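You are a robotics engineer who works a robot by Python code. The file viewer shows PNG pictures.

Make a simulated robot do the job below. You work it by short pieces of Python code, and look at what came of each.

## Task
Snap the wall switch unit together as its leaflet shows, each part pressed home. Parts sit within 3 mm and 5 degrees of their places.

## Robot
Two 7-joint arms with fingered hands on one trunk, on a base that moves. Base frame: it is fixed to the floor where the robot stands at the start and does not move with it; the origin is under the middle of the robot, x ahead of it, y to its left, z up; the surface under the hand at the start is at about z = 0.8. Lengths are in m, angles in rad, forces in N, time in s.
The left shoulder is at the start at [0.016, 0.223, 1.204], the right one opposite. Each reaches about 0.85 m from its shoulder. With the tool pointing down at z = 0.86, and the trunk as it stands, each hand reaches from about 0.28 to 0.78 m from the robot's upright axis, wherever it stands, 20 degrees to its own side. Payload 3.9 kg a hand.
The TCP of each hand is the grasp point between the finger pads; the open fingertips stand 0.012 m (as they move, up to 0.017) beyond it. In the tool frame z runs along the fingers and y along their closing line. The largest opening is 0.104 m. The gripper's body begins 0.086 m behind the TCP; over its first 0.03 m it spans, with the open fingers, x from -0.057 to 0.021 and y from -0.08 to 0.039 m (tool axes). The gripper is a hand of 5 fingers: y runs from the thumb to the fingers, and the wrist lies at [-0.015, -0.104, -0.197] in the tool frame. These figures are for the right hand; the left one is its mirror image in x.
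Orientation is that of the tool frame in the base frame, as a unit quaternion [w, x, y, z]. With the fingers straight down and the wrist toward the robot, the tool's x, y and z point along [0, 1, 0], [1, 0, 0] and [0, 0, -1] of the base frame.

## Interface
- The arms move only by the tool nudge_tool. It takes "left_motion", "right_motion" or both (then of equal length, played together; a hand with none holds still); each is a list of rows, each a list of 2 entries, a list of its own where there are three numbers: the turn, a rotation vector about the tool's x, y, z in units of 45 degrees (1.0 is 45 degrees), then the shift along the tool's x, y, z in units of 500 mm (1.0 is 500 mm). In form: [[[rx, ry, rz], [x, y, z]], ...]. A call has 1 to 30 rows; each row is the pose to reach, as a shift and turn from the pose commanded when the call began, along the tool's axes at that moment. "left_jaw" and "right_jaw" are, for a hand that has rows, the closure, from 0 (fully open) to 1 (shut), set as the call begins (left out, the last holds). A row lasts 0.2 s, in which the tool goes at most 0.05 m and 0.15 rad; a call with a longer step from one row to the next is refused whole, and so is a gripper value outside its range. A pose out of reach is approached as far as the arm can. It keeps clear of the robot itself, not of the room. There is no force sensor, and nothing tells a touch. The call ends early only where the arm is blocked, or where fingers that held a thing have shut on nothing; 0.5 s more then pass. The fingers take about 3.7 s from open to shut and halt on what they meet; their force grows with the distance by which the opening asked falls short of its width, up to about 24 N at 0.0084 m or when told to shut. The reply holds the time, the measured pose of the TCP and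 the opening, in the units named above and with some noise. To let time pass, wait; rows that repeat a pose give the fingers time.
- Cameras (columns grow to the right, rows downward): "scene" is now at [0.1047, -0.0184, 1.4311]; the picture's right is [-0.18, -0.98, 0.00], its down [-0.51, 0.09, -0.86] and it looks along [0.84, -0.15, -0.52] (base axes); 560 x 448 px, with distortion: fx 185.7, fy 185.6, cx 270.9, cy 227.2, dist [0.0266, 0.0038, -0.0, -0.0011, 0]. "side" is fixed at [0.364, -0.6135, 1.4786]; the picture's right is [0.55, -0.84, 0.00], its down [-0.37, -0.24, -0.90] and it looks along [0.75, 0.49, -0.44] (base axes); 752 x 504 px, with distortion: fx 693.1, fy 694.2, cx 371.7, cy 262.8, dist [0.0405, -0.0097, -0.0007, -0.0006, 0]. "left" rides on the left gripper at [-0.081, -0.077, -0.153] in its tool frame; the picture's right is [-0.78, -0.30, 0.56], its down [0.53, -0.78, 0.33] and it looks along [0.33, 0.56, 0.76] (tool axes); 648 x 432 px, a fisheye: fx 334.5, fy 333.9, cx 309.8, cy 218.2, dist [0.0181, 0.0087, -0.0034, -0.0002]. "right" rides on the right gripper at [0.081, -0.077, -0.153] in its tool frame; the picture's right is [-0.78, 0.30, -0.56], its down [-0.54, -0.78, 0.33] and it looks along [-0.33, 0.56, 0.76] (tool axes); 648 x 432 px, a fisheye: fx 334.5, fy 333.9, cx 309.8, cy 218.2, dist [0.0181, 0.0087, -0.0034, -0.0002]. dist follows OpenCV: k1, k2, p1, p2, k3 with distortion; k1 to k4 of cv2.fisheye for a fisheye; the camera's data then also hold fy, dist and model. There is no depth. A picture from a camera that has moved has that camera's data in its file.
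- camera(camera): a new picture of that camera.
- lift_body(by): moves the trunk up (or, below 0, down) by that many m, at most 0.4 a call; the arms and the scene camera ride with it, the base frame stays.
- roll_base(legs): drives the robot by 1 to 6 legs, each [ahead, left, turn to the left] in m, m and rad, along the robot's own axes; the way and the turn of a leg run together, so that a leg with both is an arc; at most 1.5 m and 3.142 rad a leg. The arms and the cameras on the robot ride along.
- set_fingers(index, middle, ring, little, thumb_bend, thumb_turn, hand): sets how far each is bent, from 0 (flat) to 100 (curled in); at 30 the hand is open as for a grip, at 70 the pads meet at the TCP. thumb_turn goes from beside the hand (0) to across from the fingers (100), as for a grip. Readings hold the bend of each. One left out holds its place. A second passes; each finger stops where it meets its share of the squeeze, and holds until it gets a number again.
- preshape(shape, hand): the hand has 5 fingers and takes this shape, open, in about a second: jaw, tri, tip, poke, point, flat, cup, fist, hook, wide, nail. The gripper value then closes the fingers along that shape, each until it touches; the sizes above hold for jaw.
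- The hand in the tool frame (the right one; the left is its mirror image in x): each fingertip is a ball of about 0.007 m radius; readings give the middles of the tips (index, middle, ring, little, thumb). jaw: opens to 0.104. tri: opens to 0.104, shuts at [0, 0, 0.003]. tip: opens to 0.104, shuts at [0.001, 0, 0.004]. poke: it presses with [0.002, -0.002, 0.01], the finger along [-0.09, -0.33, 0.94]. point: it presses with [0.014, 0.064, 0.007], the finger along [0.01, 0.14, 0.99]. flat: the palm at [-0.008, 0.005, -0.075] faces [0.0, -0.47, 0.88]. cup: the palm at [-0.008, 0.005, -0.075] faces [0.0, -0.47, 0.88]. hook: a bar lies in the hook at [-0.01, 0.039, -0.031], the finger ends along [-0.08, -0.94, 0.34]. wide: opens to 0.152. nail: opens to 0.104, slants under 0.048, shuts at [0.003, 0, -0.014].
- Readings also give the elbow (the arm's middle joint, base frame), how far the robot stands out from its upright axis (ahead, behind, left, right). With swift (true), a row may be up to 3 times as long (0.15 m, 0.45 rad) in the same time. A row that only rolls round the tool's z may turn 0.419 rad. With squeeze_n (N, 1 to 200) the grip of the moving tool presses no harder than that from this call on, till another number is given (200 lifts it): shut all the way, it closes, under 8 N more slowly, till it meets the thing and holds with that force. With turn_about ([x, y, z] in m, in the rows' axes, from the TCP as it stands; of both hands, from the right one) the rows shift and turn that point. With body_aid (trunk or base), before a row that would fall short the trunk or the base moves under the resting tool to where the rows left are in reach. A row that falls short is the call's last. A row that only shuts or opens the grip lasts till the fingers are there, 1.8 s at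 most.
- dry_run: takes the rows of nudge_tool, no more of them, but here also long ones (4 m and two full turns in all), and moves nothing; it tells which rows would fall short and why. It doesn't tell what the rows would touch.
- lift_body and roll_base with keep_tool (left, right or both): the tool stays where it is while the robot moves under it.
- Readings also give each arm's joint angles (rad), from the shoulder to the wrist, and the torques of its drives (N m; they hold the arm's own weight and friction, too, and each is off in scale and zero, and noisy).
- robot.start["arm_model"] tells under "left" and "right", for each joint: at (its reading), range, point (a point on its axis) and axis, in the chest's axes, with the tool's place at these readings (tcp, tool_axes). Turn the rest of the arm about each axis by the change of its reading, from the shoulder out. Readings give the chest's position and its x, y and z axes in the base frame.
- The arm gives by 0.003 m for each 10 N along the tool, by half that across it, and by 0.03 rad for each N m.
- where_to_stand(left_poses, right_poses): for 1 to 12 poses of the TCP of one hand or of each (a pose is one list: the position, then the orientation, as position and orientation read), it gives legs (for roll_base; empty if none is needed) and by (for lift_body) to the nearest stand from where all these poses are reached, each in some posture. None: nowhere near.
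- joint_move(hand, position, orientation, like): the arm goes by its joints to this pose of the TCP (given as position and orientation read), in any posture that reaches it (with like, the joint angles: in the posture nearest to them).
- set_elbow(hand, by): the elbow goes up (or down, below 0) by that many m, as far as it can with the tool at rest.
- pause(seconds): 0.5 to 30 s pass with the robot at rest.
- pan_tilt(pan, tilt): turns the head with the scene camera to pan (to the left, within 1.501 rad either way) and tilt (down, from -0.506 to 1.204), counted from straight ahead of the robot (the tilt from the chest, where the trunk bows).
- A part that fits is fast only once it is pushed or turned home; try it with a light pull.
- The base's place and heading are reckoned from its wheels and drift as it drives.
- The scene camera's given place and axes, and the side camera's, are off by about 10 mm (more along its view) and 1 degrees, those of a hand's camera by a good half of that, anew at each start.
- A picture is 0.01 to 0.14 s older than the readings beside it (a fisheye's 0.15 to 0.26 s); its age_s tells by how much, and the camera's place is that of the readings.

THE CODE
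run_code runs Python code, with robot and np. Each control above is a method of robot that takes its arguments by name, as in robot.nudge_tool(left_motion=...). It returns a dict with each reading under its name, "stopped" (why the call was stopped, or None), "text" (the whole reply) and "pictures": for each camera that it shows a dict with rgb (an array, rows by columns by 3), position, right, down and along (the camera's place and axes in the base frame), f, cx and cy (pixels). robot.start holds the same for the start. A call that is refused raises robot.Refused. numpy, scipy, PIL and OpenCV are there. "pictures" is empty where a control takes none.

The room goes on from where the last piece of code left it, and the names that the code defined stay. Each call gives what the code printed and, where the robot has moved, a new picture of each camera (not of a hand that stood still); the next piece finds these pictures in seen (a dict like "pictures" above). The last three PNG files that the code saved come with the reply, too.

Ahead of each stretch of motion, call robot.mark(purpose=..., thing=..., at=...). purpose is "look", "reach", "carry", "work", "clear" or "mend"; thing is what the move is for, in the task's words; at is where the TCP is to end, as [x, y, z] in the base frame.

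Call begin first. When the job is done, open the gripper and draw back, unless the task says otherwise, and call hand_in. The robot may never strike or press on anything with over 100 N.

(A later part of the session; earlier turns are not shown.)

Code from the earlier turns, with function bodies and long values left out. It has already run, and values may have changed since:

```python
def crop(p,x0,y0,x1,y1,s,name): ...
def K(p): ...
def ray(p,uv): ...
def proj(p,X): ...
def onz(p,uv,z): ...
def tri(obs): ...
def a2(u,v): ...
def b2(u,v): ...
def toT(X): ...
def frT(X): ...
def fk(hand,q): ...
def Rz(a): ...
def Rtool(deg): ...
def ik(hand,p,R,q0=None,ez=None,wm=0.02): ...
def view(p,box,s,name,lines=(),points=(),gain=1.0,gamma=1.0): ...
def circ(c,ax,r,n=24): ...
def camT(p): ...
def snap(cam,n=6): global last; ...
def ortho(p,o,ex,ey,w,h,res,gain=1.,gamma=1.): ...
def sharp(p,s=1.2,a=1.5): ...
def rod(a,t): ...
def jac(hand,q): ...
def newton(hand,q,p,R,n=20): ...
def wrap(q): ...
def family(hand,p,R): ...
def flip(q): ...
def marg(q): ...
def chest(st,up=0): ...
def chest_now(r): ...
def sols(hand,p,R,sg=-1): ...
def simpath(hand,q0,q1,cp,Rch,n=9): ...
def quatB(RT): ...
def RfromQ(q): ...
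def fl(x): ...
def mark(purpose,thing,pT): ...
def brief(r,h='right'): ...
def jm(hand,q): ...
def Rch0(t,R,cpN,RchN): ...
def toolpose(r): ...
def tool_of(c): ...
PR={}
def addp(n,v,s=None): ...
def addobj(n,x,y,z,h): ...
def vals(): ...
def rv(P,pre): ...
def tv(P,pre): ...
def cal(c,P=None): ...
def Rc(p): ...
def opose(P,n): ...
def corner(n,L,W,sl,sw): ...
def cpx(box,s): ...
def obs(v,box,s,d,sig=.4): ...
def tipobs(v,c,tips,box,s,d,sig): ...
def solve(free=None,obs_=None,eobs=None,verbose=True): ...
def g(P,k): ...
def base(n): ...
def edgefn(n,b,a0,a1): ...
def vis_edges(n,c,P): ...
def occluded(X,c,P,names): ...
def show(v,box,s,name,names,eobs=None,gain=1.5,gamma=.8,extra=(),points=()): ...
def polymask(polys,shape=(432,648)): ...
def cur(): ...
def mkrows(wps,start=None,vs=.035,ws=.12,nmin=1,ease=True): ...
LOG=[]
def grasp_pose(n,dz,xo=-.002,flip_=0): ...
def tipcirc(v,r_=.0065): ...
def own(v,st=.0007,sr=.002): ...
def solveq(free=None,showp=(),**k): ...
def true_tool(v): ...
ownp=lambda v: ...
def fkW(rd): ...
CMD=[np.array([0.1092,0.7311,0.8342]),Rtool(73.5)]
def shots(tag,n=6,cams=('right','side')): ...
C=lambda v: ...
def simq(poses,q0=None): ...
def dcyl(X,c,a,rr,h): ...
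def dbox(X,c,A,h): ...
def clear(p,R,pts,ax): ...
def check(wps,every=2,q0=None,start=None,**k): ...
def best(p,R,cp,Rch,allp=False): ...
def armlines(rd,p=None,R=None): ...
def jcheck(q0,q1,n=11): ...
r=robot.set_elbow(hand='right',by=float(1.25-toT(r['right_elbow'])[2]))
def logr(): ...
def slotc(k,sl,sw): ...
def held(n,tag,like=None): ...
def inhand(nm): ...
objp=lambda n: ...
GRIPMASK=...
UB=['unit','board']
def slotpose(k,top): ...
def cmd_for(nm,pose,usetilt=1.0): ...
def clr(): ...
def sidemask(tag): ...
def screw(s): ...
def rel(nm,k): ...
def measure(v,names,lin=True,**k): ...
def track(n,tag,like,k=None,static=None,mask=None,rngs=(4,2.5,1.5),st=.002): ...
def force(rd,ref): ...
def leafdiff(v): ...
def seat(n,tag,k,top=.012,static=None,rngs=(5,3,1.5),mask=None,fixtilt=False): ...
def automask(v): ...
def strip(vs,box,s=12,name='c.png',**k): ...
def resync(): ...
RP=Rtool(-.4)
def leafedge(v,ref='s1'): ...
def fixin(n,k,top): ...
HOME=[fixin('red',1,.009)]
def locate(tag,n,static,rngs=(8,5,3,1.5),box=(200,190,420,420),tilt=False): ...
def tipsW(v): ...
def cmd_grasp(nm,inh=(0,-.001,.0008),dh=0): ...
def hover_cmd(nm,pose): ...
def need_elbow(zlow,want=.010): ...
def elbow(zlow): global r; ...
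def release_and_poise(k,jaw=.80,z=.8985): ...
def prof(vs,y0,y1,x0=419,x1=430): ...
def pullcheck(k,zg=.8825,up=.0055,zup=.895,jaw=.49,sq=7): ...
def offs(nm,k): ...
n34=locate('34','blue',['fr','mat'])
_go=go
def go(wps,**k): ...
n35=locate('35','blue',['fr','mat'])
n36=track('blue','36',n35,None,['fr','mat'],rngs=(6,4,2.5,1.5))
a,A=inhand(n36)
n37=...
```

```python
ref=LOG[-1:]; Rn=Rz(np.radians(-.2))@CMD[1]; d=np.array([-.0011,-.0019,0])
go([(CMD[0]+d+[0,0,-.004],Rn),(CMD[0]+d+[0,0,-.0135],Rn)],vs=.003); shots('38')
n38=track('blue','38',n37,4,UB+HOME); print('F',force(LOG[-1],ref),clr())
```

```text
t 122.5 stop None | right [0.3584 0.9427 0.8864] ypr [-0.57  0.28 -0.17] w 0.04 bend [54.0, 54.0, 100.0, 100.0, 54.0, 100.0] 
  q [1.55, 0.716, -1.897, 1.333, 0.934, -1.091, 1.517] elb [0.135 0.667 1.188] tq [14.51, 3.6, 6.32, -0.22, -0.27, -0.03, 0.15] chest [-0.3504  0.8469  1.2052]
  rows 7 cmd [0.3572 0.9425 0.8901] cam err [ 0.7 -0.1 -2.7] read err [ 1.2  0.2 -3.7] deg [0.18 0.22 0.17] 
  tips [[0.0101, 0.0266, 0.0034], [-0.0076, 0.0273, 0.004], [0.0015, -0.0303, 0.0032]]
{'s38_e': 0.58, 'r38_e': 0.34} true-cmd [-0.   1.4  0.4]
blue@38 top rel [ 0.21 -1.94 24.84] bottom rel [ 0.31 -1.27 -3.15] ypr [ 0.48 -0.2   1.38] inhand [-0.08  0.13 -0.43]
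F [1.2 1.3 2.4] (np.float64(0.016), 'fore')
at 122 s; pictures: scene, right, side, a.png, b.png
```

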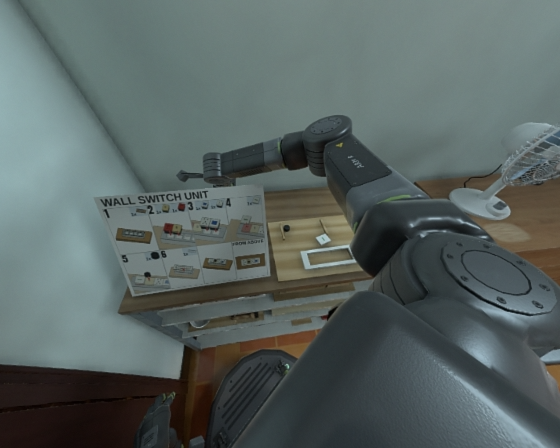

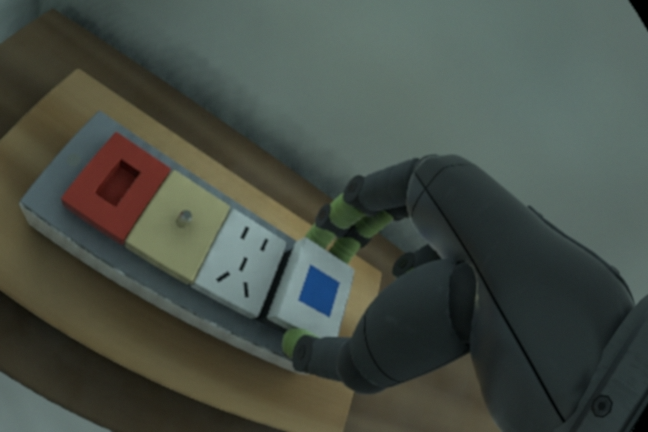

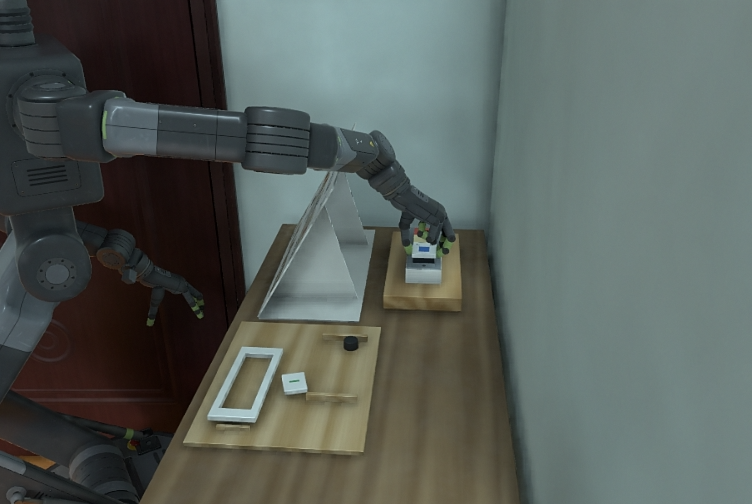

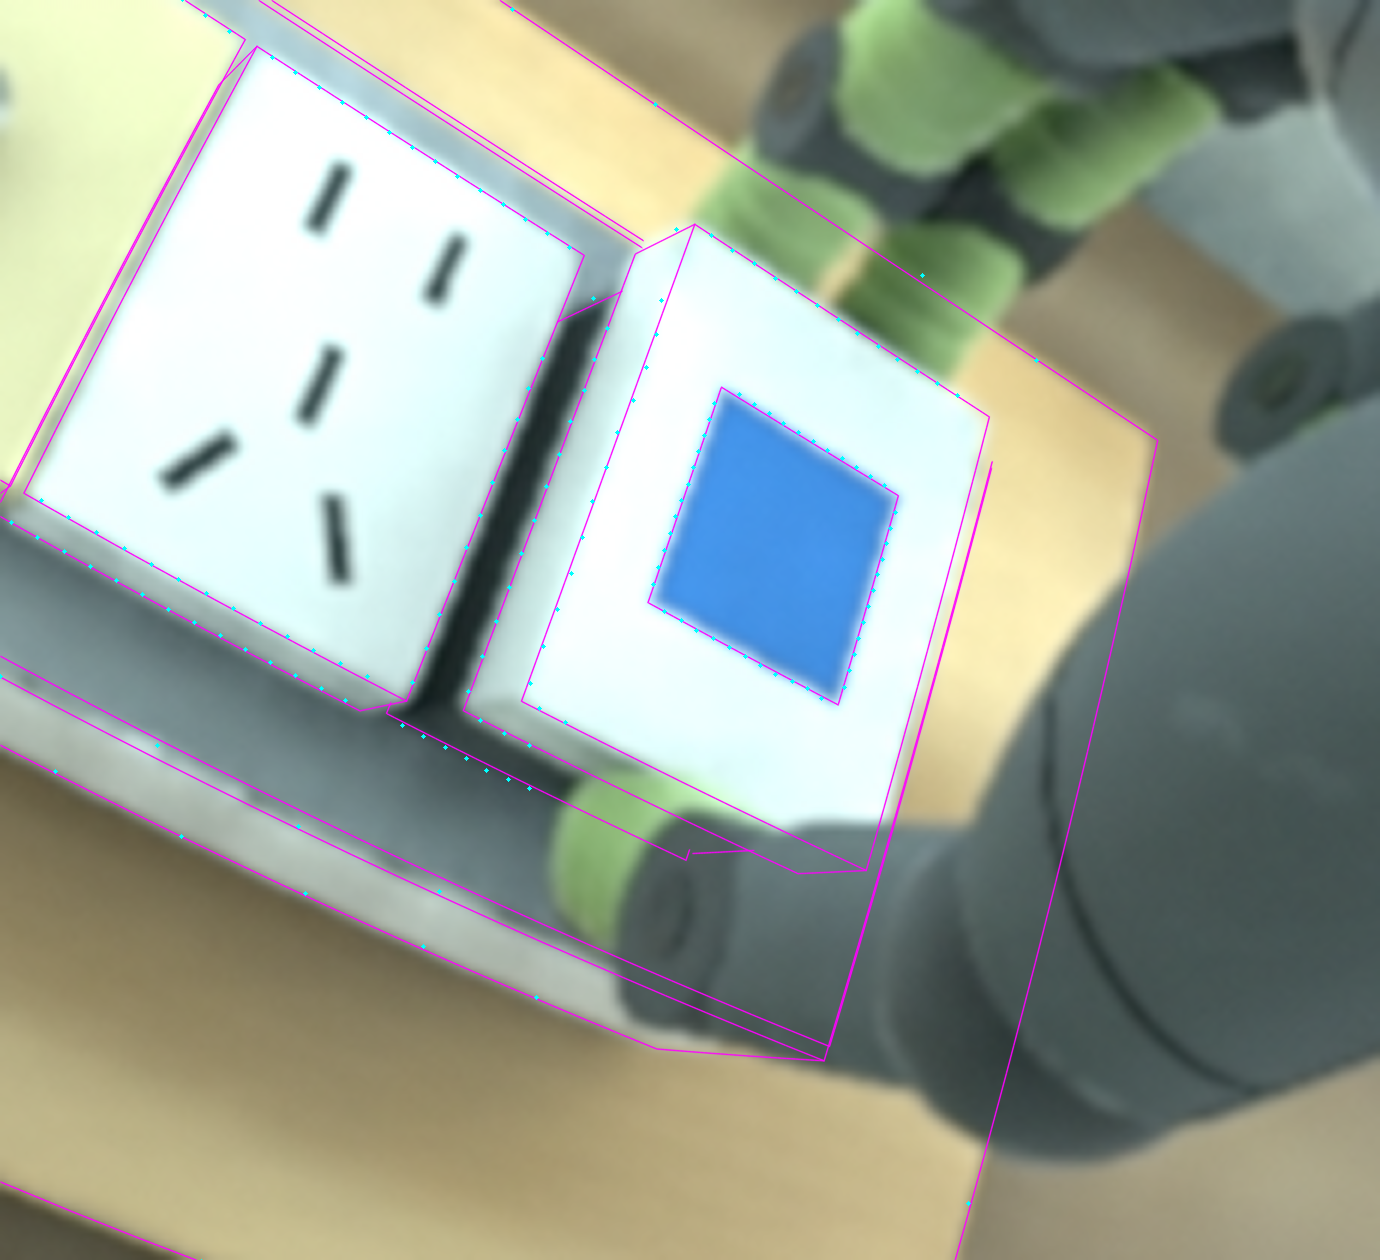

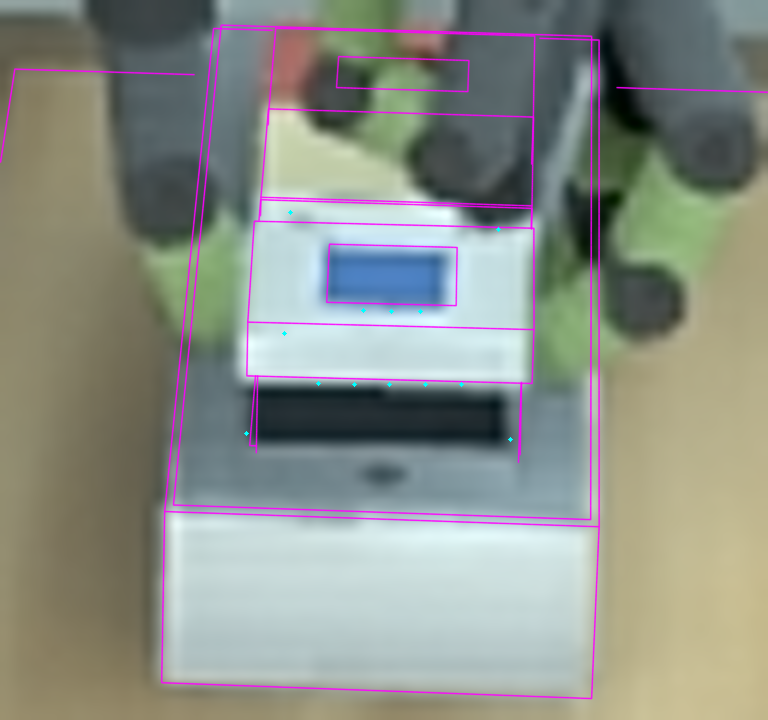

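```python
import inspect
pe=CMD[0]+[.0004,.0010,-.0093]
mark('work','blue module',pe)
go([(CMD[0]+[.0004,.0010,-.001],CMD[1]),(pe,CMD[1])],vs=.003)
print(force(LOG[-1],ref))
shots('39'); n39=track('blue','39',n38,4,UB+HOME)
```

```text
t 123.6 stop None | right [0.357  0.9437 0.8799] ypr [-0.57  0.17 -0.19] w 0.04 bend [54.0, 54.0, 100.0, 100.0, 54.0, 100.0] 
  q [1.532, 0.707, -1.897, 1.319, 0.923, -1.08, 1.524] elb [0.135 0.672 1.184] tq [13.54, 2.61, 6.25, -0.03, 0.03, 0.27, 0.16] chest [-0.3507  0.8466  1.2052]
  rows 5 cmd [0.3576 0.9435 0.8808] cam err [ 0.4  0.2 -1.7] read err [-0.6  0.2 -0.9] deg [0.01 0.19 0.09] 
  tips [[0.0101, 0.0266, 0.0034], [-0.0078, 0.0277, 0.004], [0.0015, -0.0303, 0.0032]]
[ 1.4 -0.2  4.4]
{'r39_e': 0.31, 's39_e': 0.38} true-cmd [-0.7  0.7 -1.4]
blue@39 top rel [-0.69 -0.34 15.66] bottom rel [ -0.86   0.49 -12.32] ypr [0.02 0.37 1.69] inhand [ 1.22 -0.51 -2.4 ]
at 124 s; pictures: scene, right, side, a.png, b.png
```

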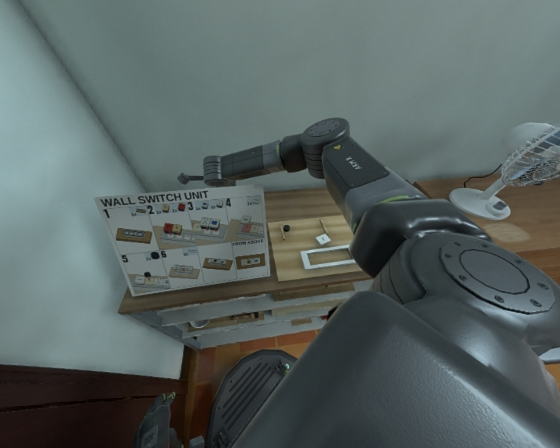

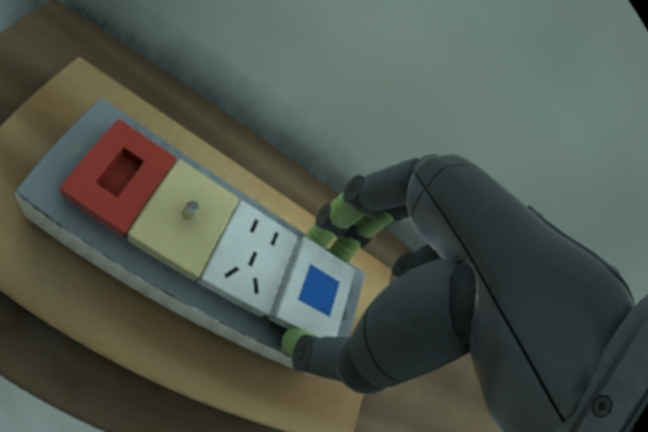

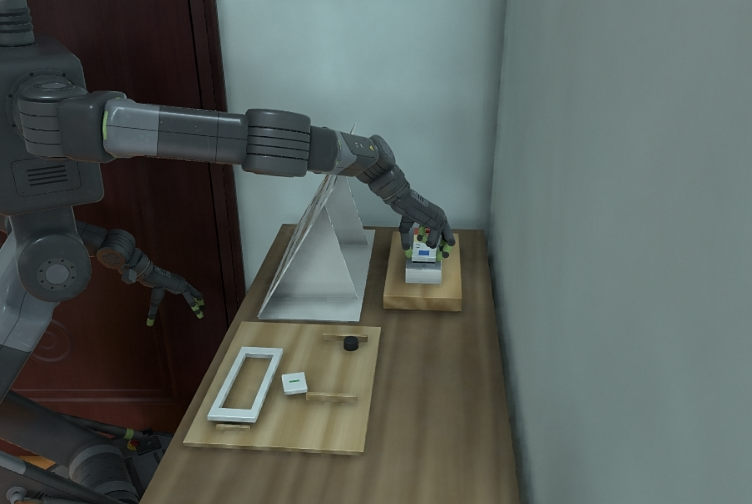

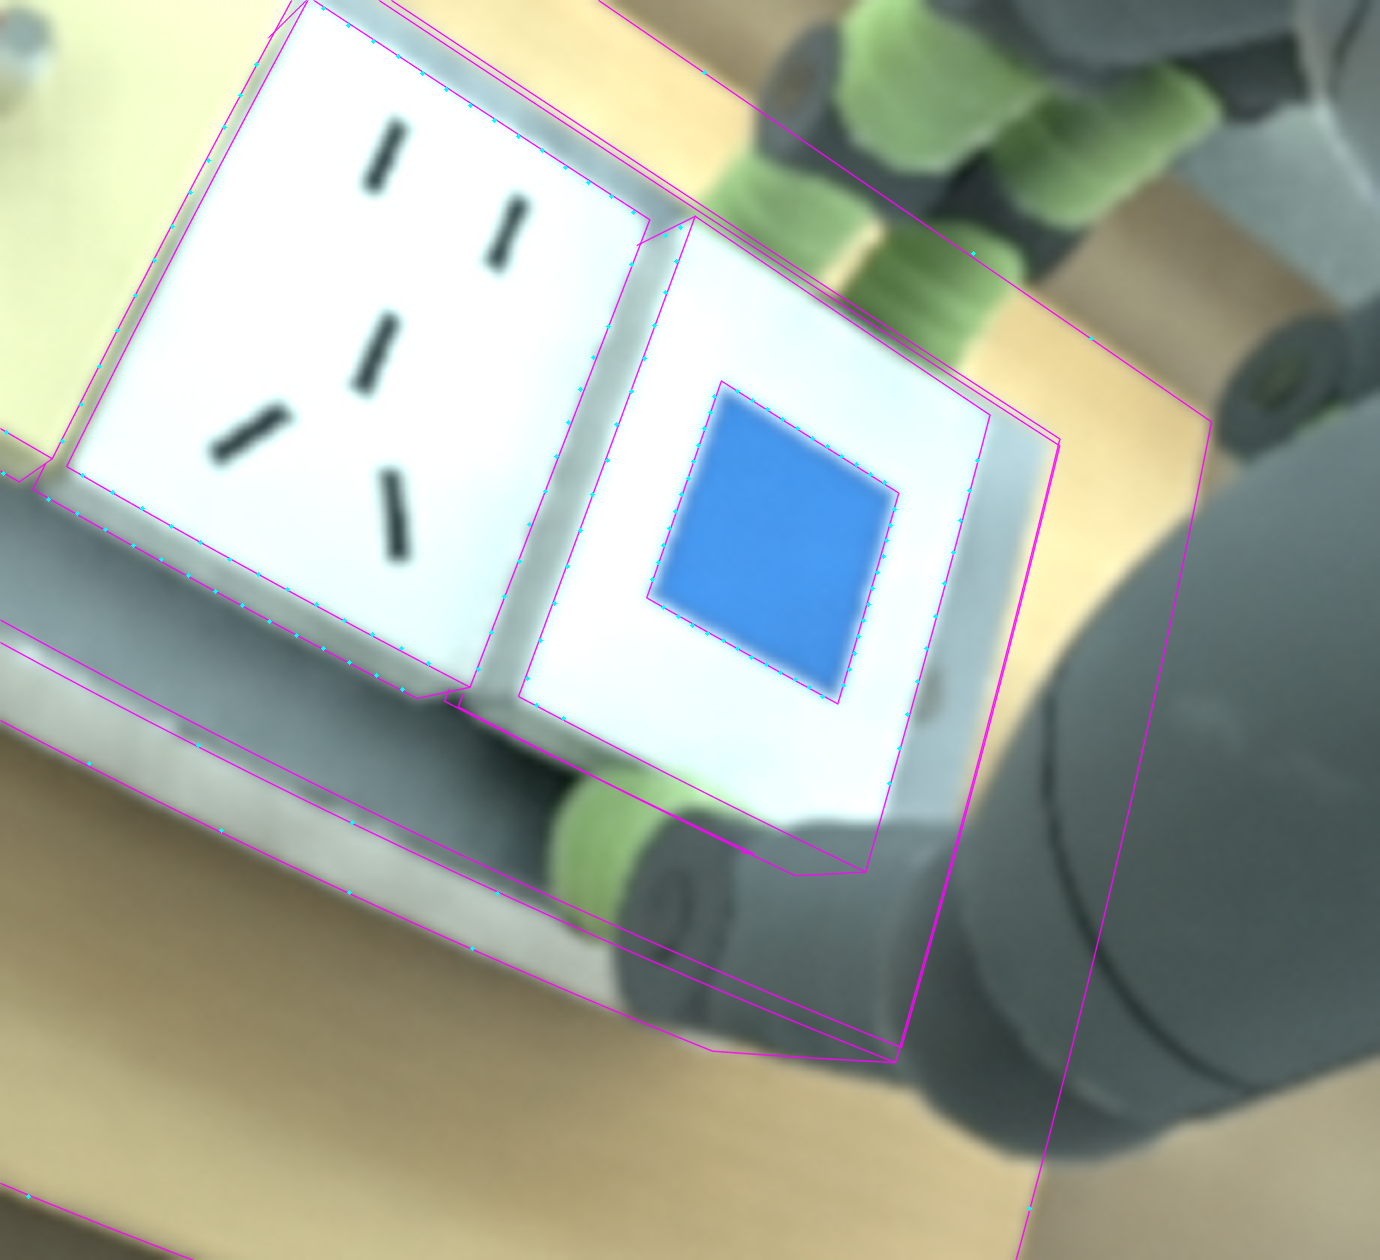

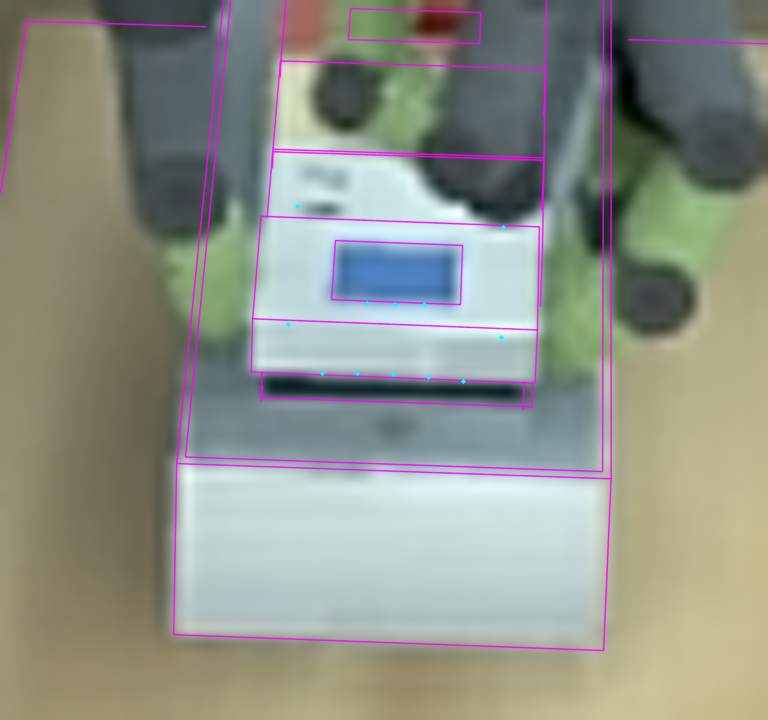

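```python
mark('work','blue module',np.r_[slotpose(4,0)[0][:2],.880])
release_and_poise(4,z=.8995)
shots('40'); n40=seat('blue','40',4,.012,UB+HOME)
```

```text
t 125.2 stop None | right [0.3562 0.9423 0.8776] ypr [-0.57  0.28 -0.17] w 0.0561 bend [49.0, 47.0, 95.0, 97.0, 48.0, 100.0] 
  q [1.531, 0.707, -1.897, 1.319, 0.922, -1.08, 1.525] elb [0.135 0.671 1.186] tq [15.69, 2.5, 7.16, -1.08, -0.4, 0.4, 0.13] chest [-0.3512  0.8466  1.2052]
  rows 1 cmd [0.3576 0.9435 0.8808] cam err [-1.8  0.4 -3.9] read err [-1.4 -1.2 -3.2] deg [0.   0.19 0.12] 
  tips [[0.0086, 0.0342, 0.004], [-0.0086, 0.0368, 0.0038], [0.0, -0.0354, 0.0032]]
t 126.1 stop None | right [0.3567 0.9424 0.8973] ypr [-0.57  0.28 -0.17] w 0.054 bend [49.0, 49.0, 95.0, 96.0, 48.0, 100.0] 
  q [1.559, 0.723, -1.881, 1.344, 0.941, -1.112, 1.503] elb [0.137 0.668 1.19 ] tq [16.67, 3.14, 7.4, -0.7, -0.63, 0.27, 0.22] chest [-0.351   0.8466  1.2052]
  rows 2 cmd [0.3579 0.9445 0.8995] cam err [-2.  -0.7 -2.7] read err [-1.2 -2.2 -2.2] deg [-0.22  0.15 -0.14] 
  tips [[0.0086, 0.0342, 0.004], [-0.0074, 0.0333, 0.0044], [0.0, -0.0354, 0.0032]]
t 127.5 stop None | right [0.3567 0.9424 0.8974] ypr [-0.57  0.28 -0.17] w 0.0196 bend [62.0, 63.0, 95.0, 96.0, 62.0, 100.0] 
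  q [1.559, 0.721, -1.881, 1.344, 0.941, -1.112, 1.503] elb [0.137 0.668 1.19 ] tq [16.21, 2.61, 7.37, -0.9, -0.57, 0.32, 0.19] chest [-0.351   0.8466  1.2052]
  rows 1 cmd [0.3579 0.9445 0.8995] cam err [-2.  -0.6 -2.6] read err [-1.2 -2.2 -2.1] deg [-0.2   0.14 -0.16] 
  tips [[0.0091, 0.0176, 0.0045], [-0.0093, 0.0166, 0.0036], [0.0003, -0.0176, 0.0026]]
{'r40_e': 0.33, 's40_e': 0.44} true-cmd [-2.1 -0.8 -3.1]
blue@40 top rel [-0.45  0.02 12.52] bottom rel [ -0.76   0.12 -15.48] ypr [0.27 0.64 0.21] inhand [ 2.04  0.88 17.75]
at 127 s; pictures: scene, right, side, a.png, b.png
```

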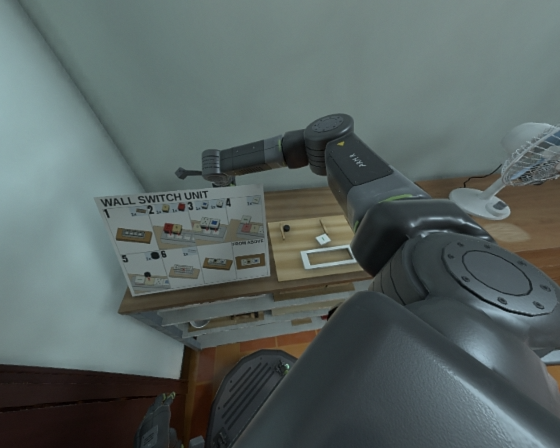

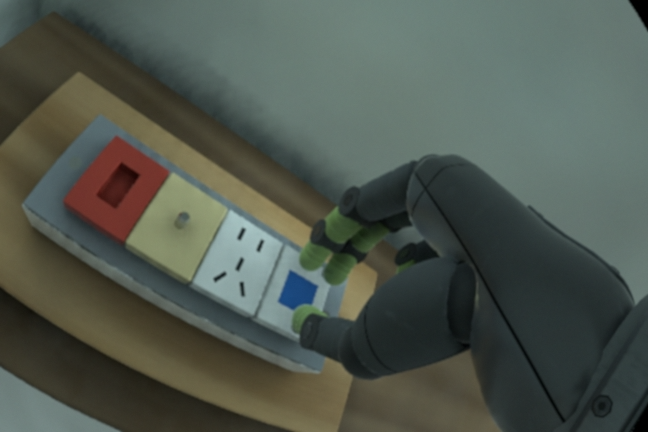

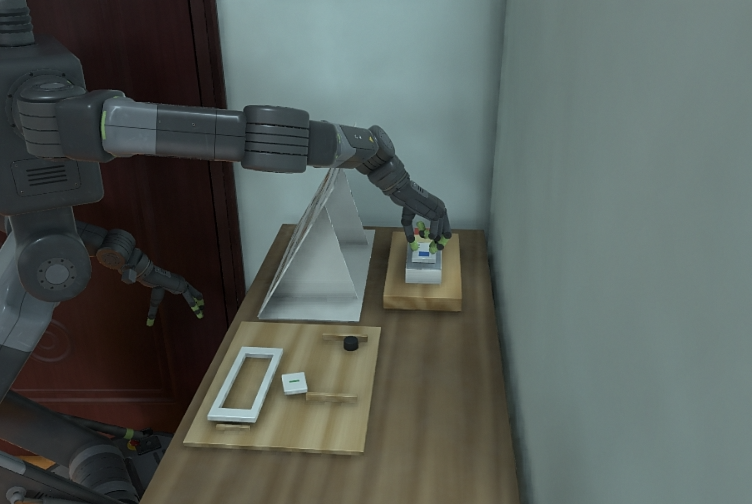

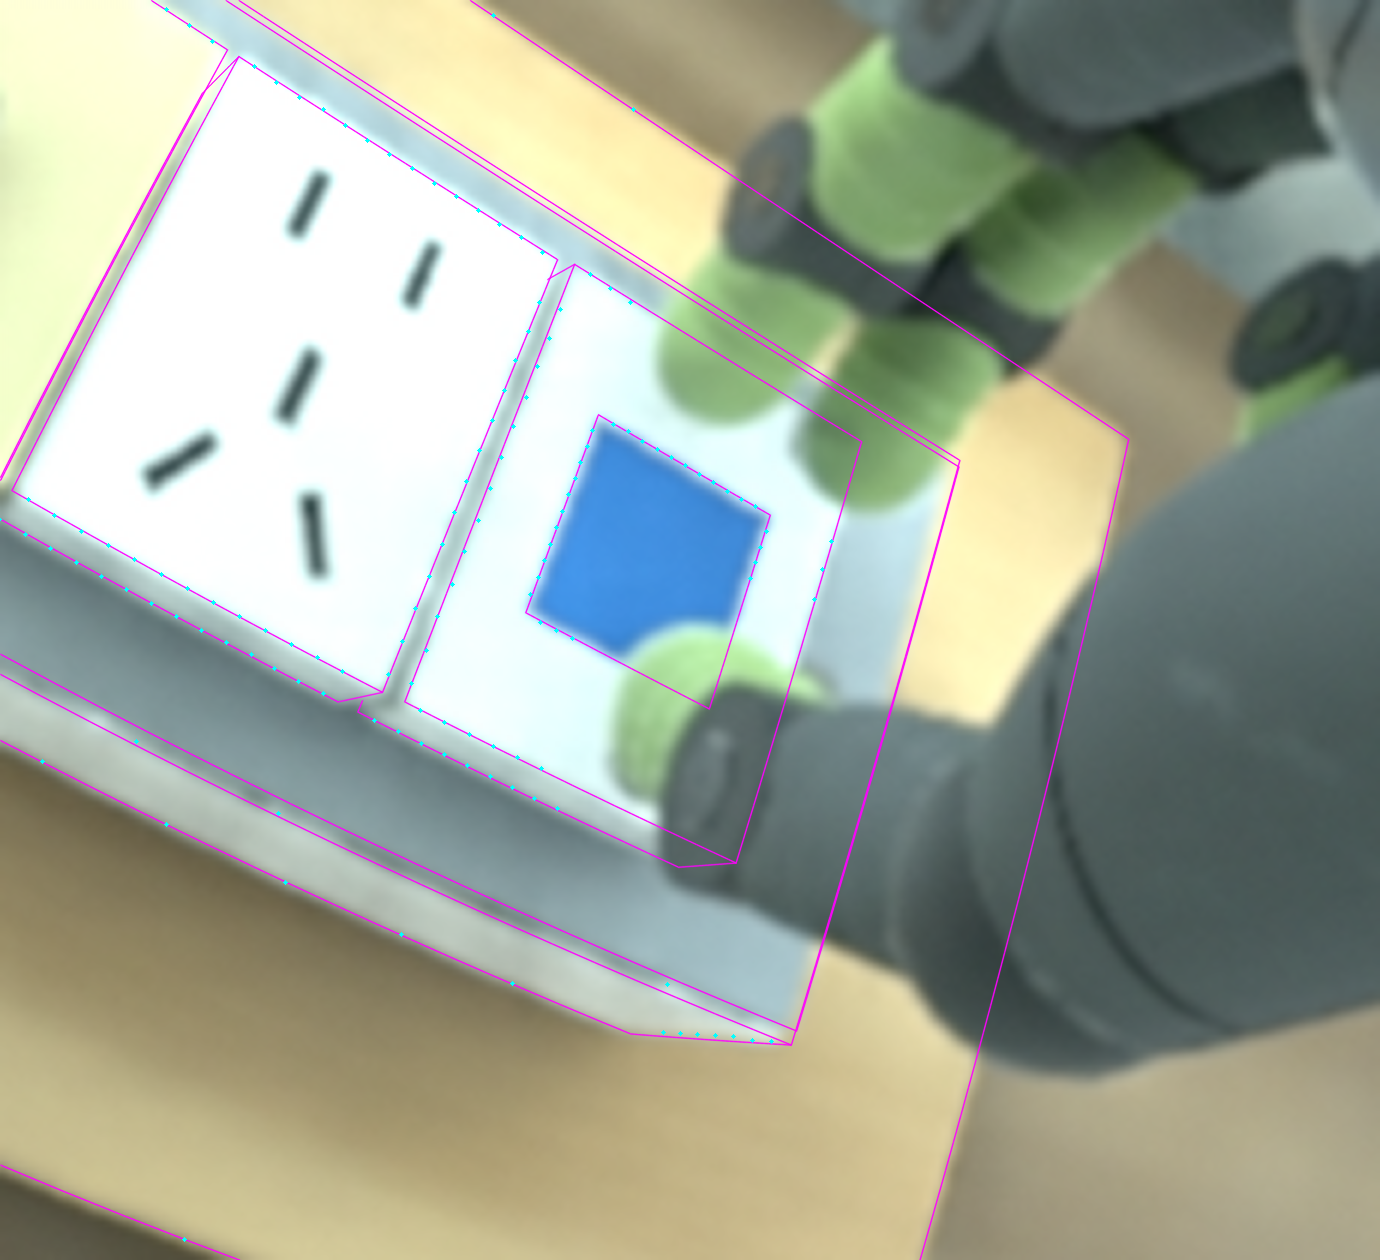

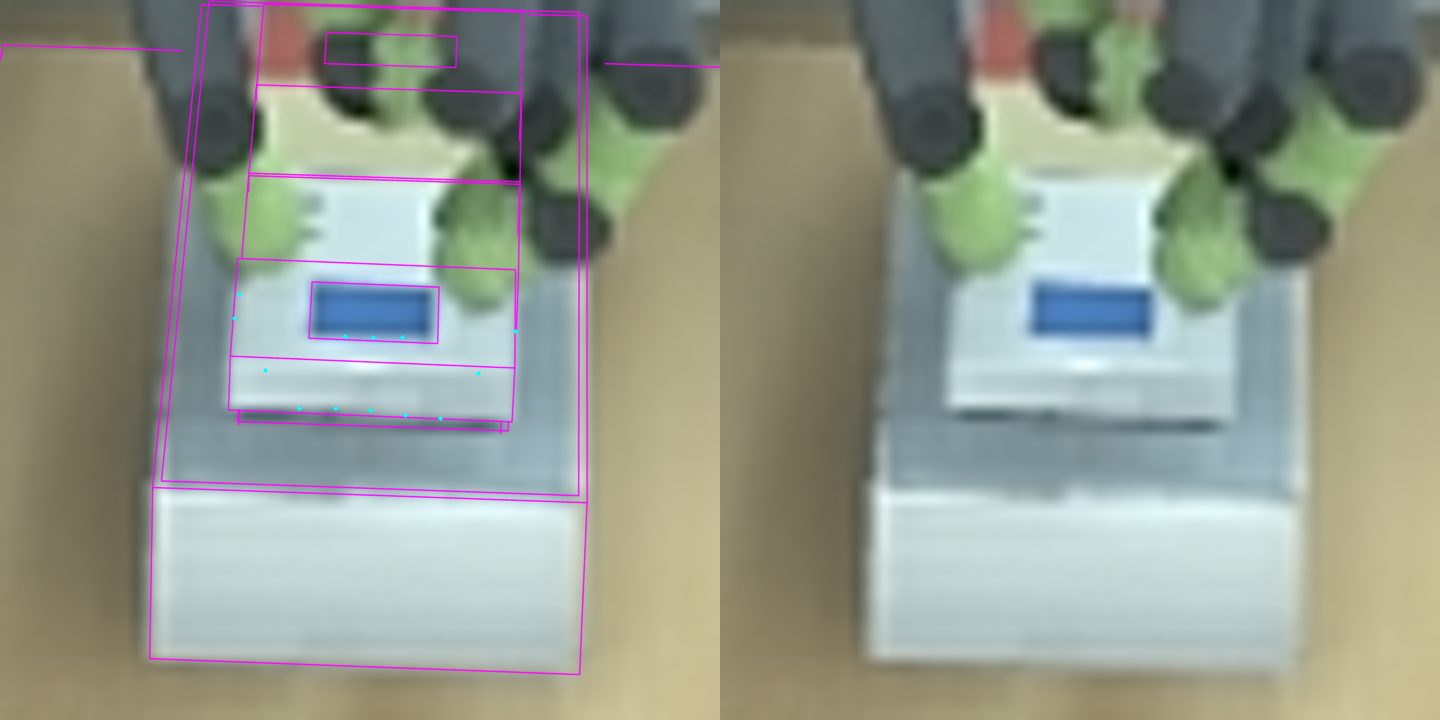

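```python
ref=LOG[-2:]
go([(np.r_[CMD[0][:2]+[.0007,.0012],.880],RP)],vs=.004)
print('F',force(LOG[-1],ref))
shots('41'); n41=seat('blue','41',4,.0104,UB+HOME)
```

```text
t 129.4 stop None | right [0.3582 0.9449 0.8884] ypr [-0.59 -0.17  0.19] w 0.022 bend [63.0, 63.0, 95.0, 96.0, 61.0, 100.0] 
  q [1.532, 0.705, -1.873, 1.307, 0.927, -1.087, 1.504] elb [0.135 0.671 1.183] tq [5.21, 1.36, 2.0, 1.22, 1.08, 0.68, 0.16] chest [-0.355   0.8449  1.2058]
  rows 7 cmd [0.3586 0.9457 0.88  ] cam err [0.6 0.1 8.4] read err [-0.3 -0.8  8.4] deg [ 0.31 -0.2  -0.22] 
  tips [[0.0082, 0.0169, 0.0046], [-0.0093, 0.0166, 0.0036], [-0.0019, -0.0189, 0.0021]]
F [-0.7 -3.4 20. ]
{'r41_e': 0.35, 's41_e': 0.34} true-cmd [-0.9  0.5  8.3]
blue@41 top rel [-0.19  0.2  11.2 ] bottom rel [ -0.39   0.28 -16.8 ] ypr [0.16 0.4  0.15] inhand [-0.41 -0.84 10.9 ]
at 129 s; pictures: scene, right, side, a.png, b.png
```

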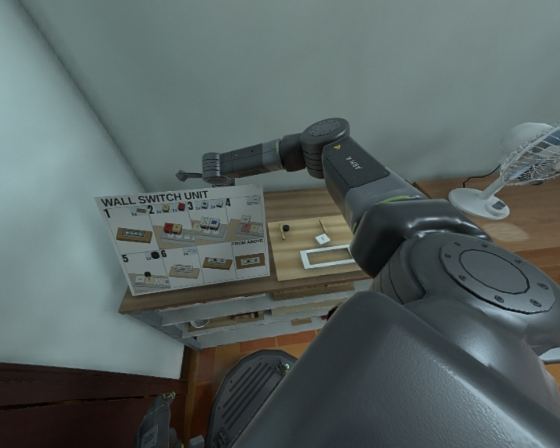

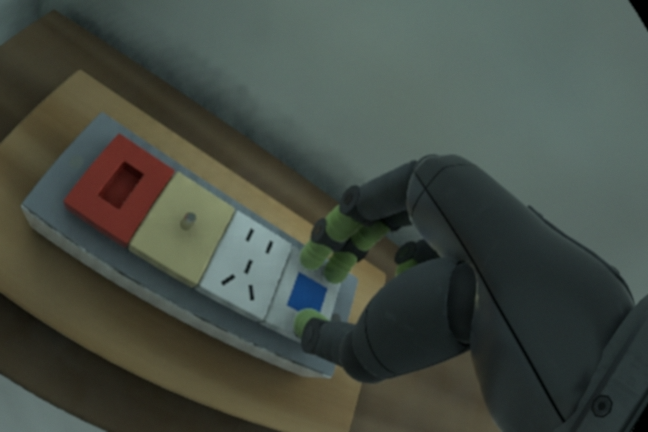

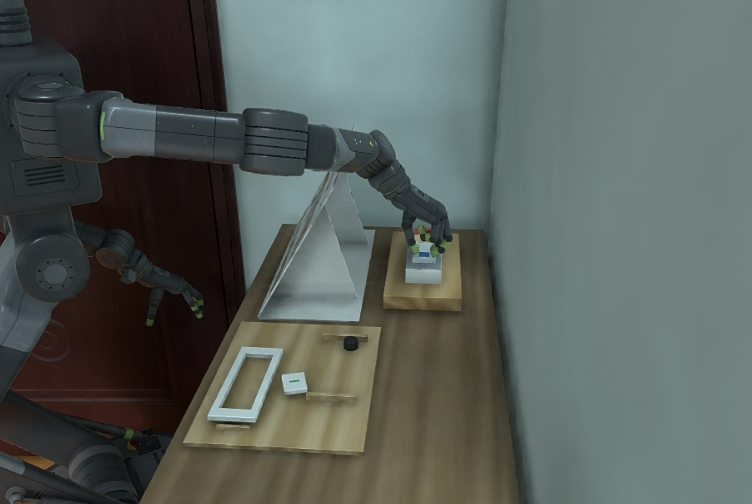

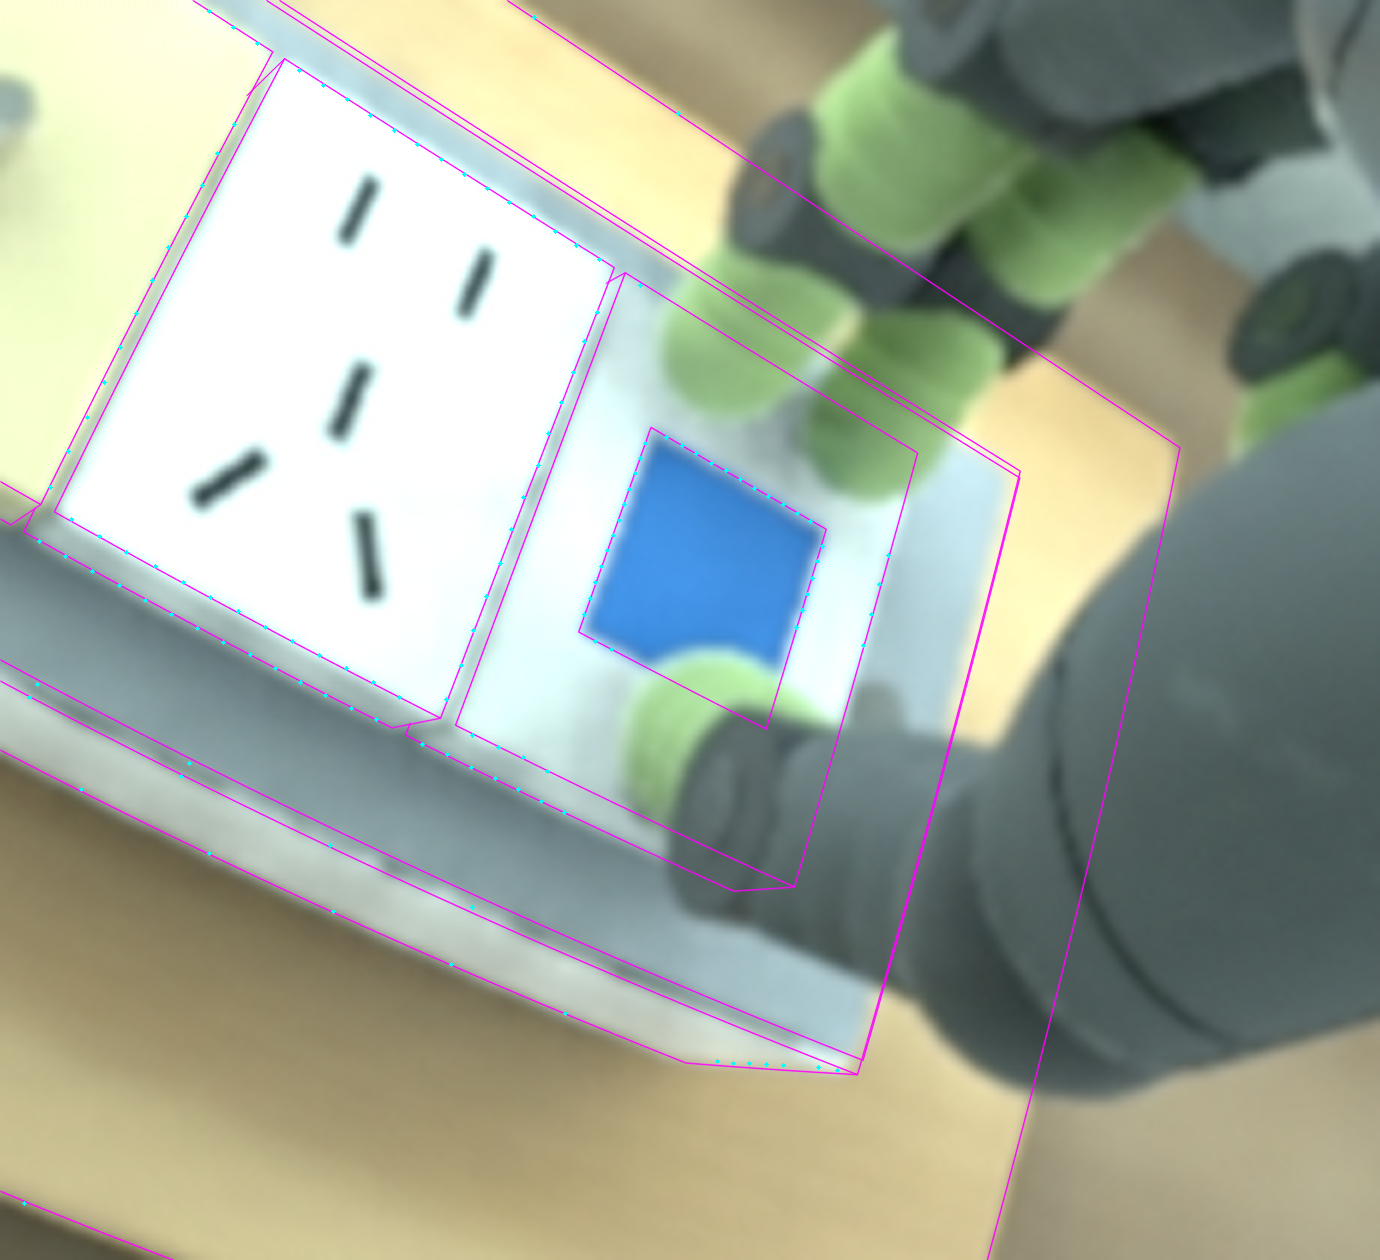

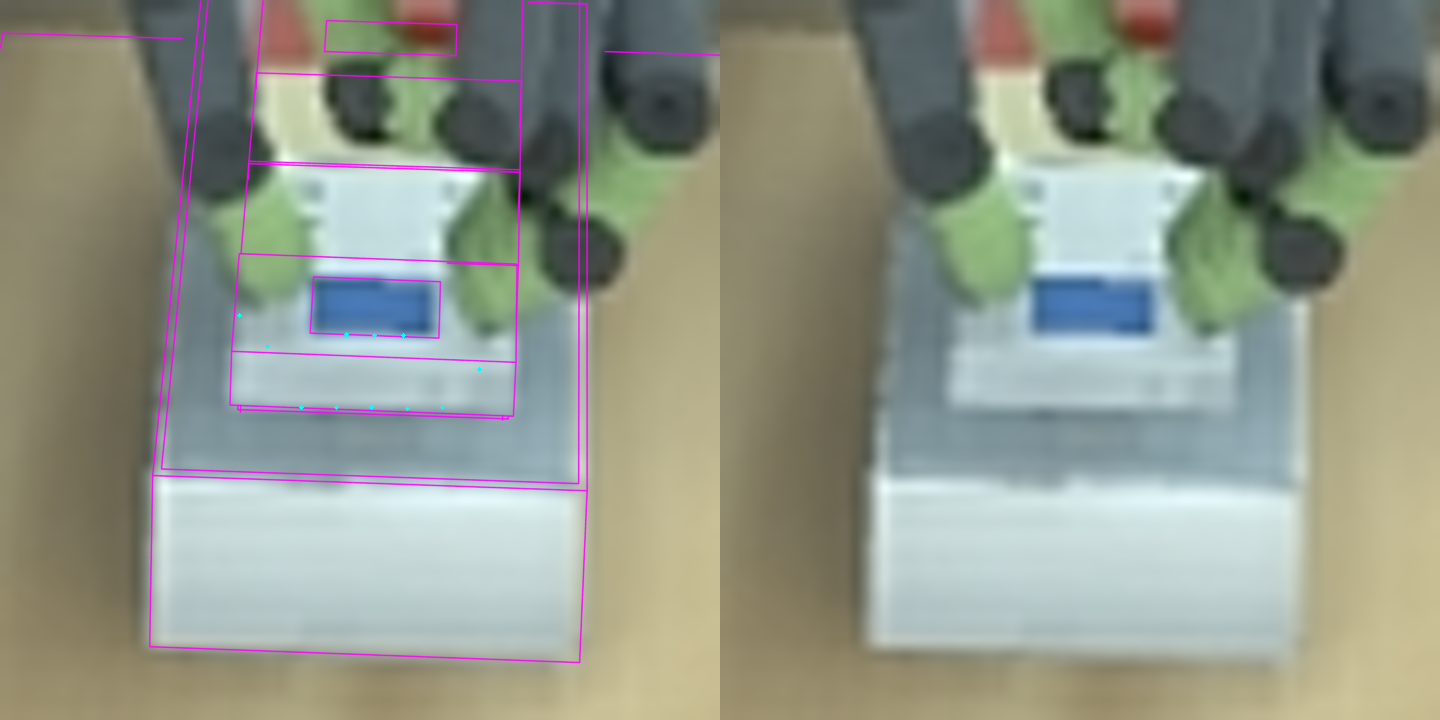

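```python
mark('work','blue module',np.r_[slotpose(4,0)[0][:2],.8853])
pullcheck(4,zg=.8818,up=.0035)
shots('42'); n42=seat('blue','42',4,.0104,UB+HOME,mask=GRIPMASK)
```

```text
t 130.4 stop None | right [0.358  0.9415 0.8926] ypr [-0.57  0.17 -0.19] w 0.0197 bend [62.0, 63.0, 95.0, 96.0, 63.0, 100.0] 
  q [1.559, 0.714, -1.895, 1.33, 0.944, -1.096, 1.508] elb [0.138 0.668 1.191] tq [16.4, 2.39, 7.06, -0.81, -0.64, 0.28, 0.23] chest [-0.3517  0.8464  1.2061]
  rows 2 cmd [0.3586 0.9445 0.895 ] cam err [-0.6 -1.2 -3.2] read err [-0.5 -3.  -2.4] deg [-0.1   0.32 -0.21] 
  tips [[0.0083, 0.0175, 0.0044], [-0.0093, 0.0166, 0.0036], [-0.001, -0.018, 0.0031]]
t 131.3 stop None | right [0.3581 0.943  0.8924] ypr [-0.57  0.17 -0.19] w 0.0514 bend [50.0, 50.0, 95.0, 96.0, 50.0, 100.0] 
  q [1.559, 0.712, -1.895, 1.326, 0.944, -1.096, 1.506] elb [0.134 0.67  1.188] tq [16.3, 2.77, 7.31, -0.93, -0.56, 0.34, 0.19] chest [-0.3517  0.8465  1.2062]
  rows 1 cmd [0.3586 0.9445 0.895 ] cam err [-0.1 -0.5 -3. ] read err [-0.4 -1.6 -2.6] deg [-0.2   0.26 -0.25] 
  tips [[0.0084, 0.0332, 0.0042], [-0.0085, 0.0329, 0.0045], [0.0003, -0.0354, 0.0028]]
t 132.3 stop None | right [0.358  0.9451 0.8799] ypr [-0.57  0.17 -0.19] w 0.0516 bend [50.0, 50.0, 95.0, 96.0, 50.0, 100.0] 
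  q [1.534, 0.702, -1.895, 1.309, 0.93, -1.08, 1.517] elb [0.135 0.673 1.184] tq [16.11, 2.63, 7.22, -1.14, -0.59, 0.38, 0.17] chest [-0.3517  0.8465  1.2062]
  rows 3 cmd [0.3586 0.9445 0.8818] cam err [ 0.3 -0.1 -0.2] read err [-0.6  0.5 -1.9] deg [-0.18  0.18 -0.2 ] 
  tips [[0.0084, 0.0332, 0.0042], [-0.0085, 0.0329, 0.0045], [0.0003, -0.0354, 0.0028]]
t 133.7 stop None | right [0.3579 0.945  0.8802] ypr [-0.57  0.17 -0.19] w 0.0414 bend [54.0, 54.0, 99.0, 100.0, 54.0, 100.0] 
  q [1.534, 0.702, -1.895, 1.311, 0.93, -1.08, 1.517] elb [0.135 0.673 1.184] tq [16.81, 3.41, 7.29, -1.08, -0.58, 0.42, 0.17] chest [-0.3518  0.8464  1.2062]
  rows 1 cmd [0.3586 0.9445 0.8818] cam err [ 0.2 -0.2  0.1] read err [-0.6  0.5 -1.6] deg [-0.17  0.17 -0.21] 
  tips [[0.0089, 0.0281, 0.0036], [-0.0074, 0.0278, 0.0037], [0.0002, -0.0301, 0.0031]]
t 134.5 stop None | right [0.3585 0.9437 0.8807] ypr [-0.57  0.28 -0.17] w 0.0415 bend [54.0, 54.0, 100.0, 100.0, 54.0, 100.0] 
  q [1.534, 0.703, -1.894, 1.311, 0.932, -1.08, 1.515] elb [0.135 0.676 1.186] tq [18.16, 3.76, 7.84, -1.04, -0.85, 0.22, 0.19] chest [-0.3514  0.8466  1.2062]
  rows 3 cmd [0.3586 0.9445 0.8853] cam err [ 0.   0.7 -4.4] read err [-0.1 -0.9 -4.6] deg [-0.14  0.38 -0.23] 
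  tips [[0.0081, 0.0286, 0.0042], [-0.0074, 0.0278, 0.0037], [0.0002, -0.0301, 0.0031]]
F [ 0.2  1.  -3.2] [-0.3  0.  -0.2] [-0.5 -0.2  0.6]
{'s42_e': 0.49, 'r42_e': 0.35} true-cmd [-0.9  1.1 -5.2]
blue@42 top rel [-0.24  0.26 11.17] bottom rel [ -0.73   0.59 -16.82] ypr [-0.17  1.02  0.66] inhand [ 0.36 -0.81  2.72]
at 135 s; pictures: scene, right, side, a.png, b.png
```

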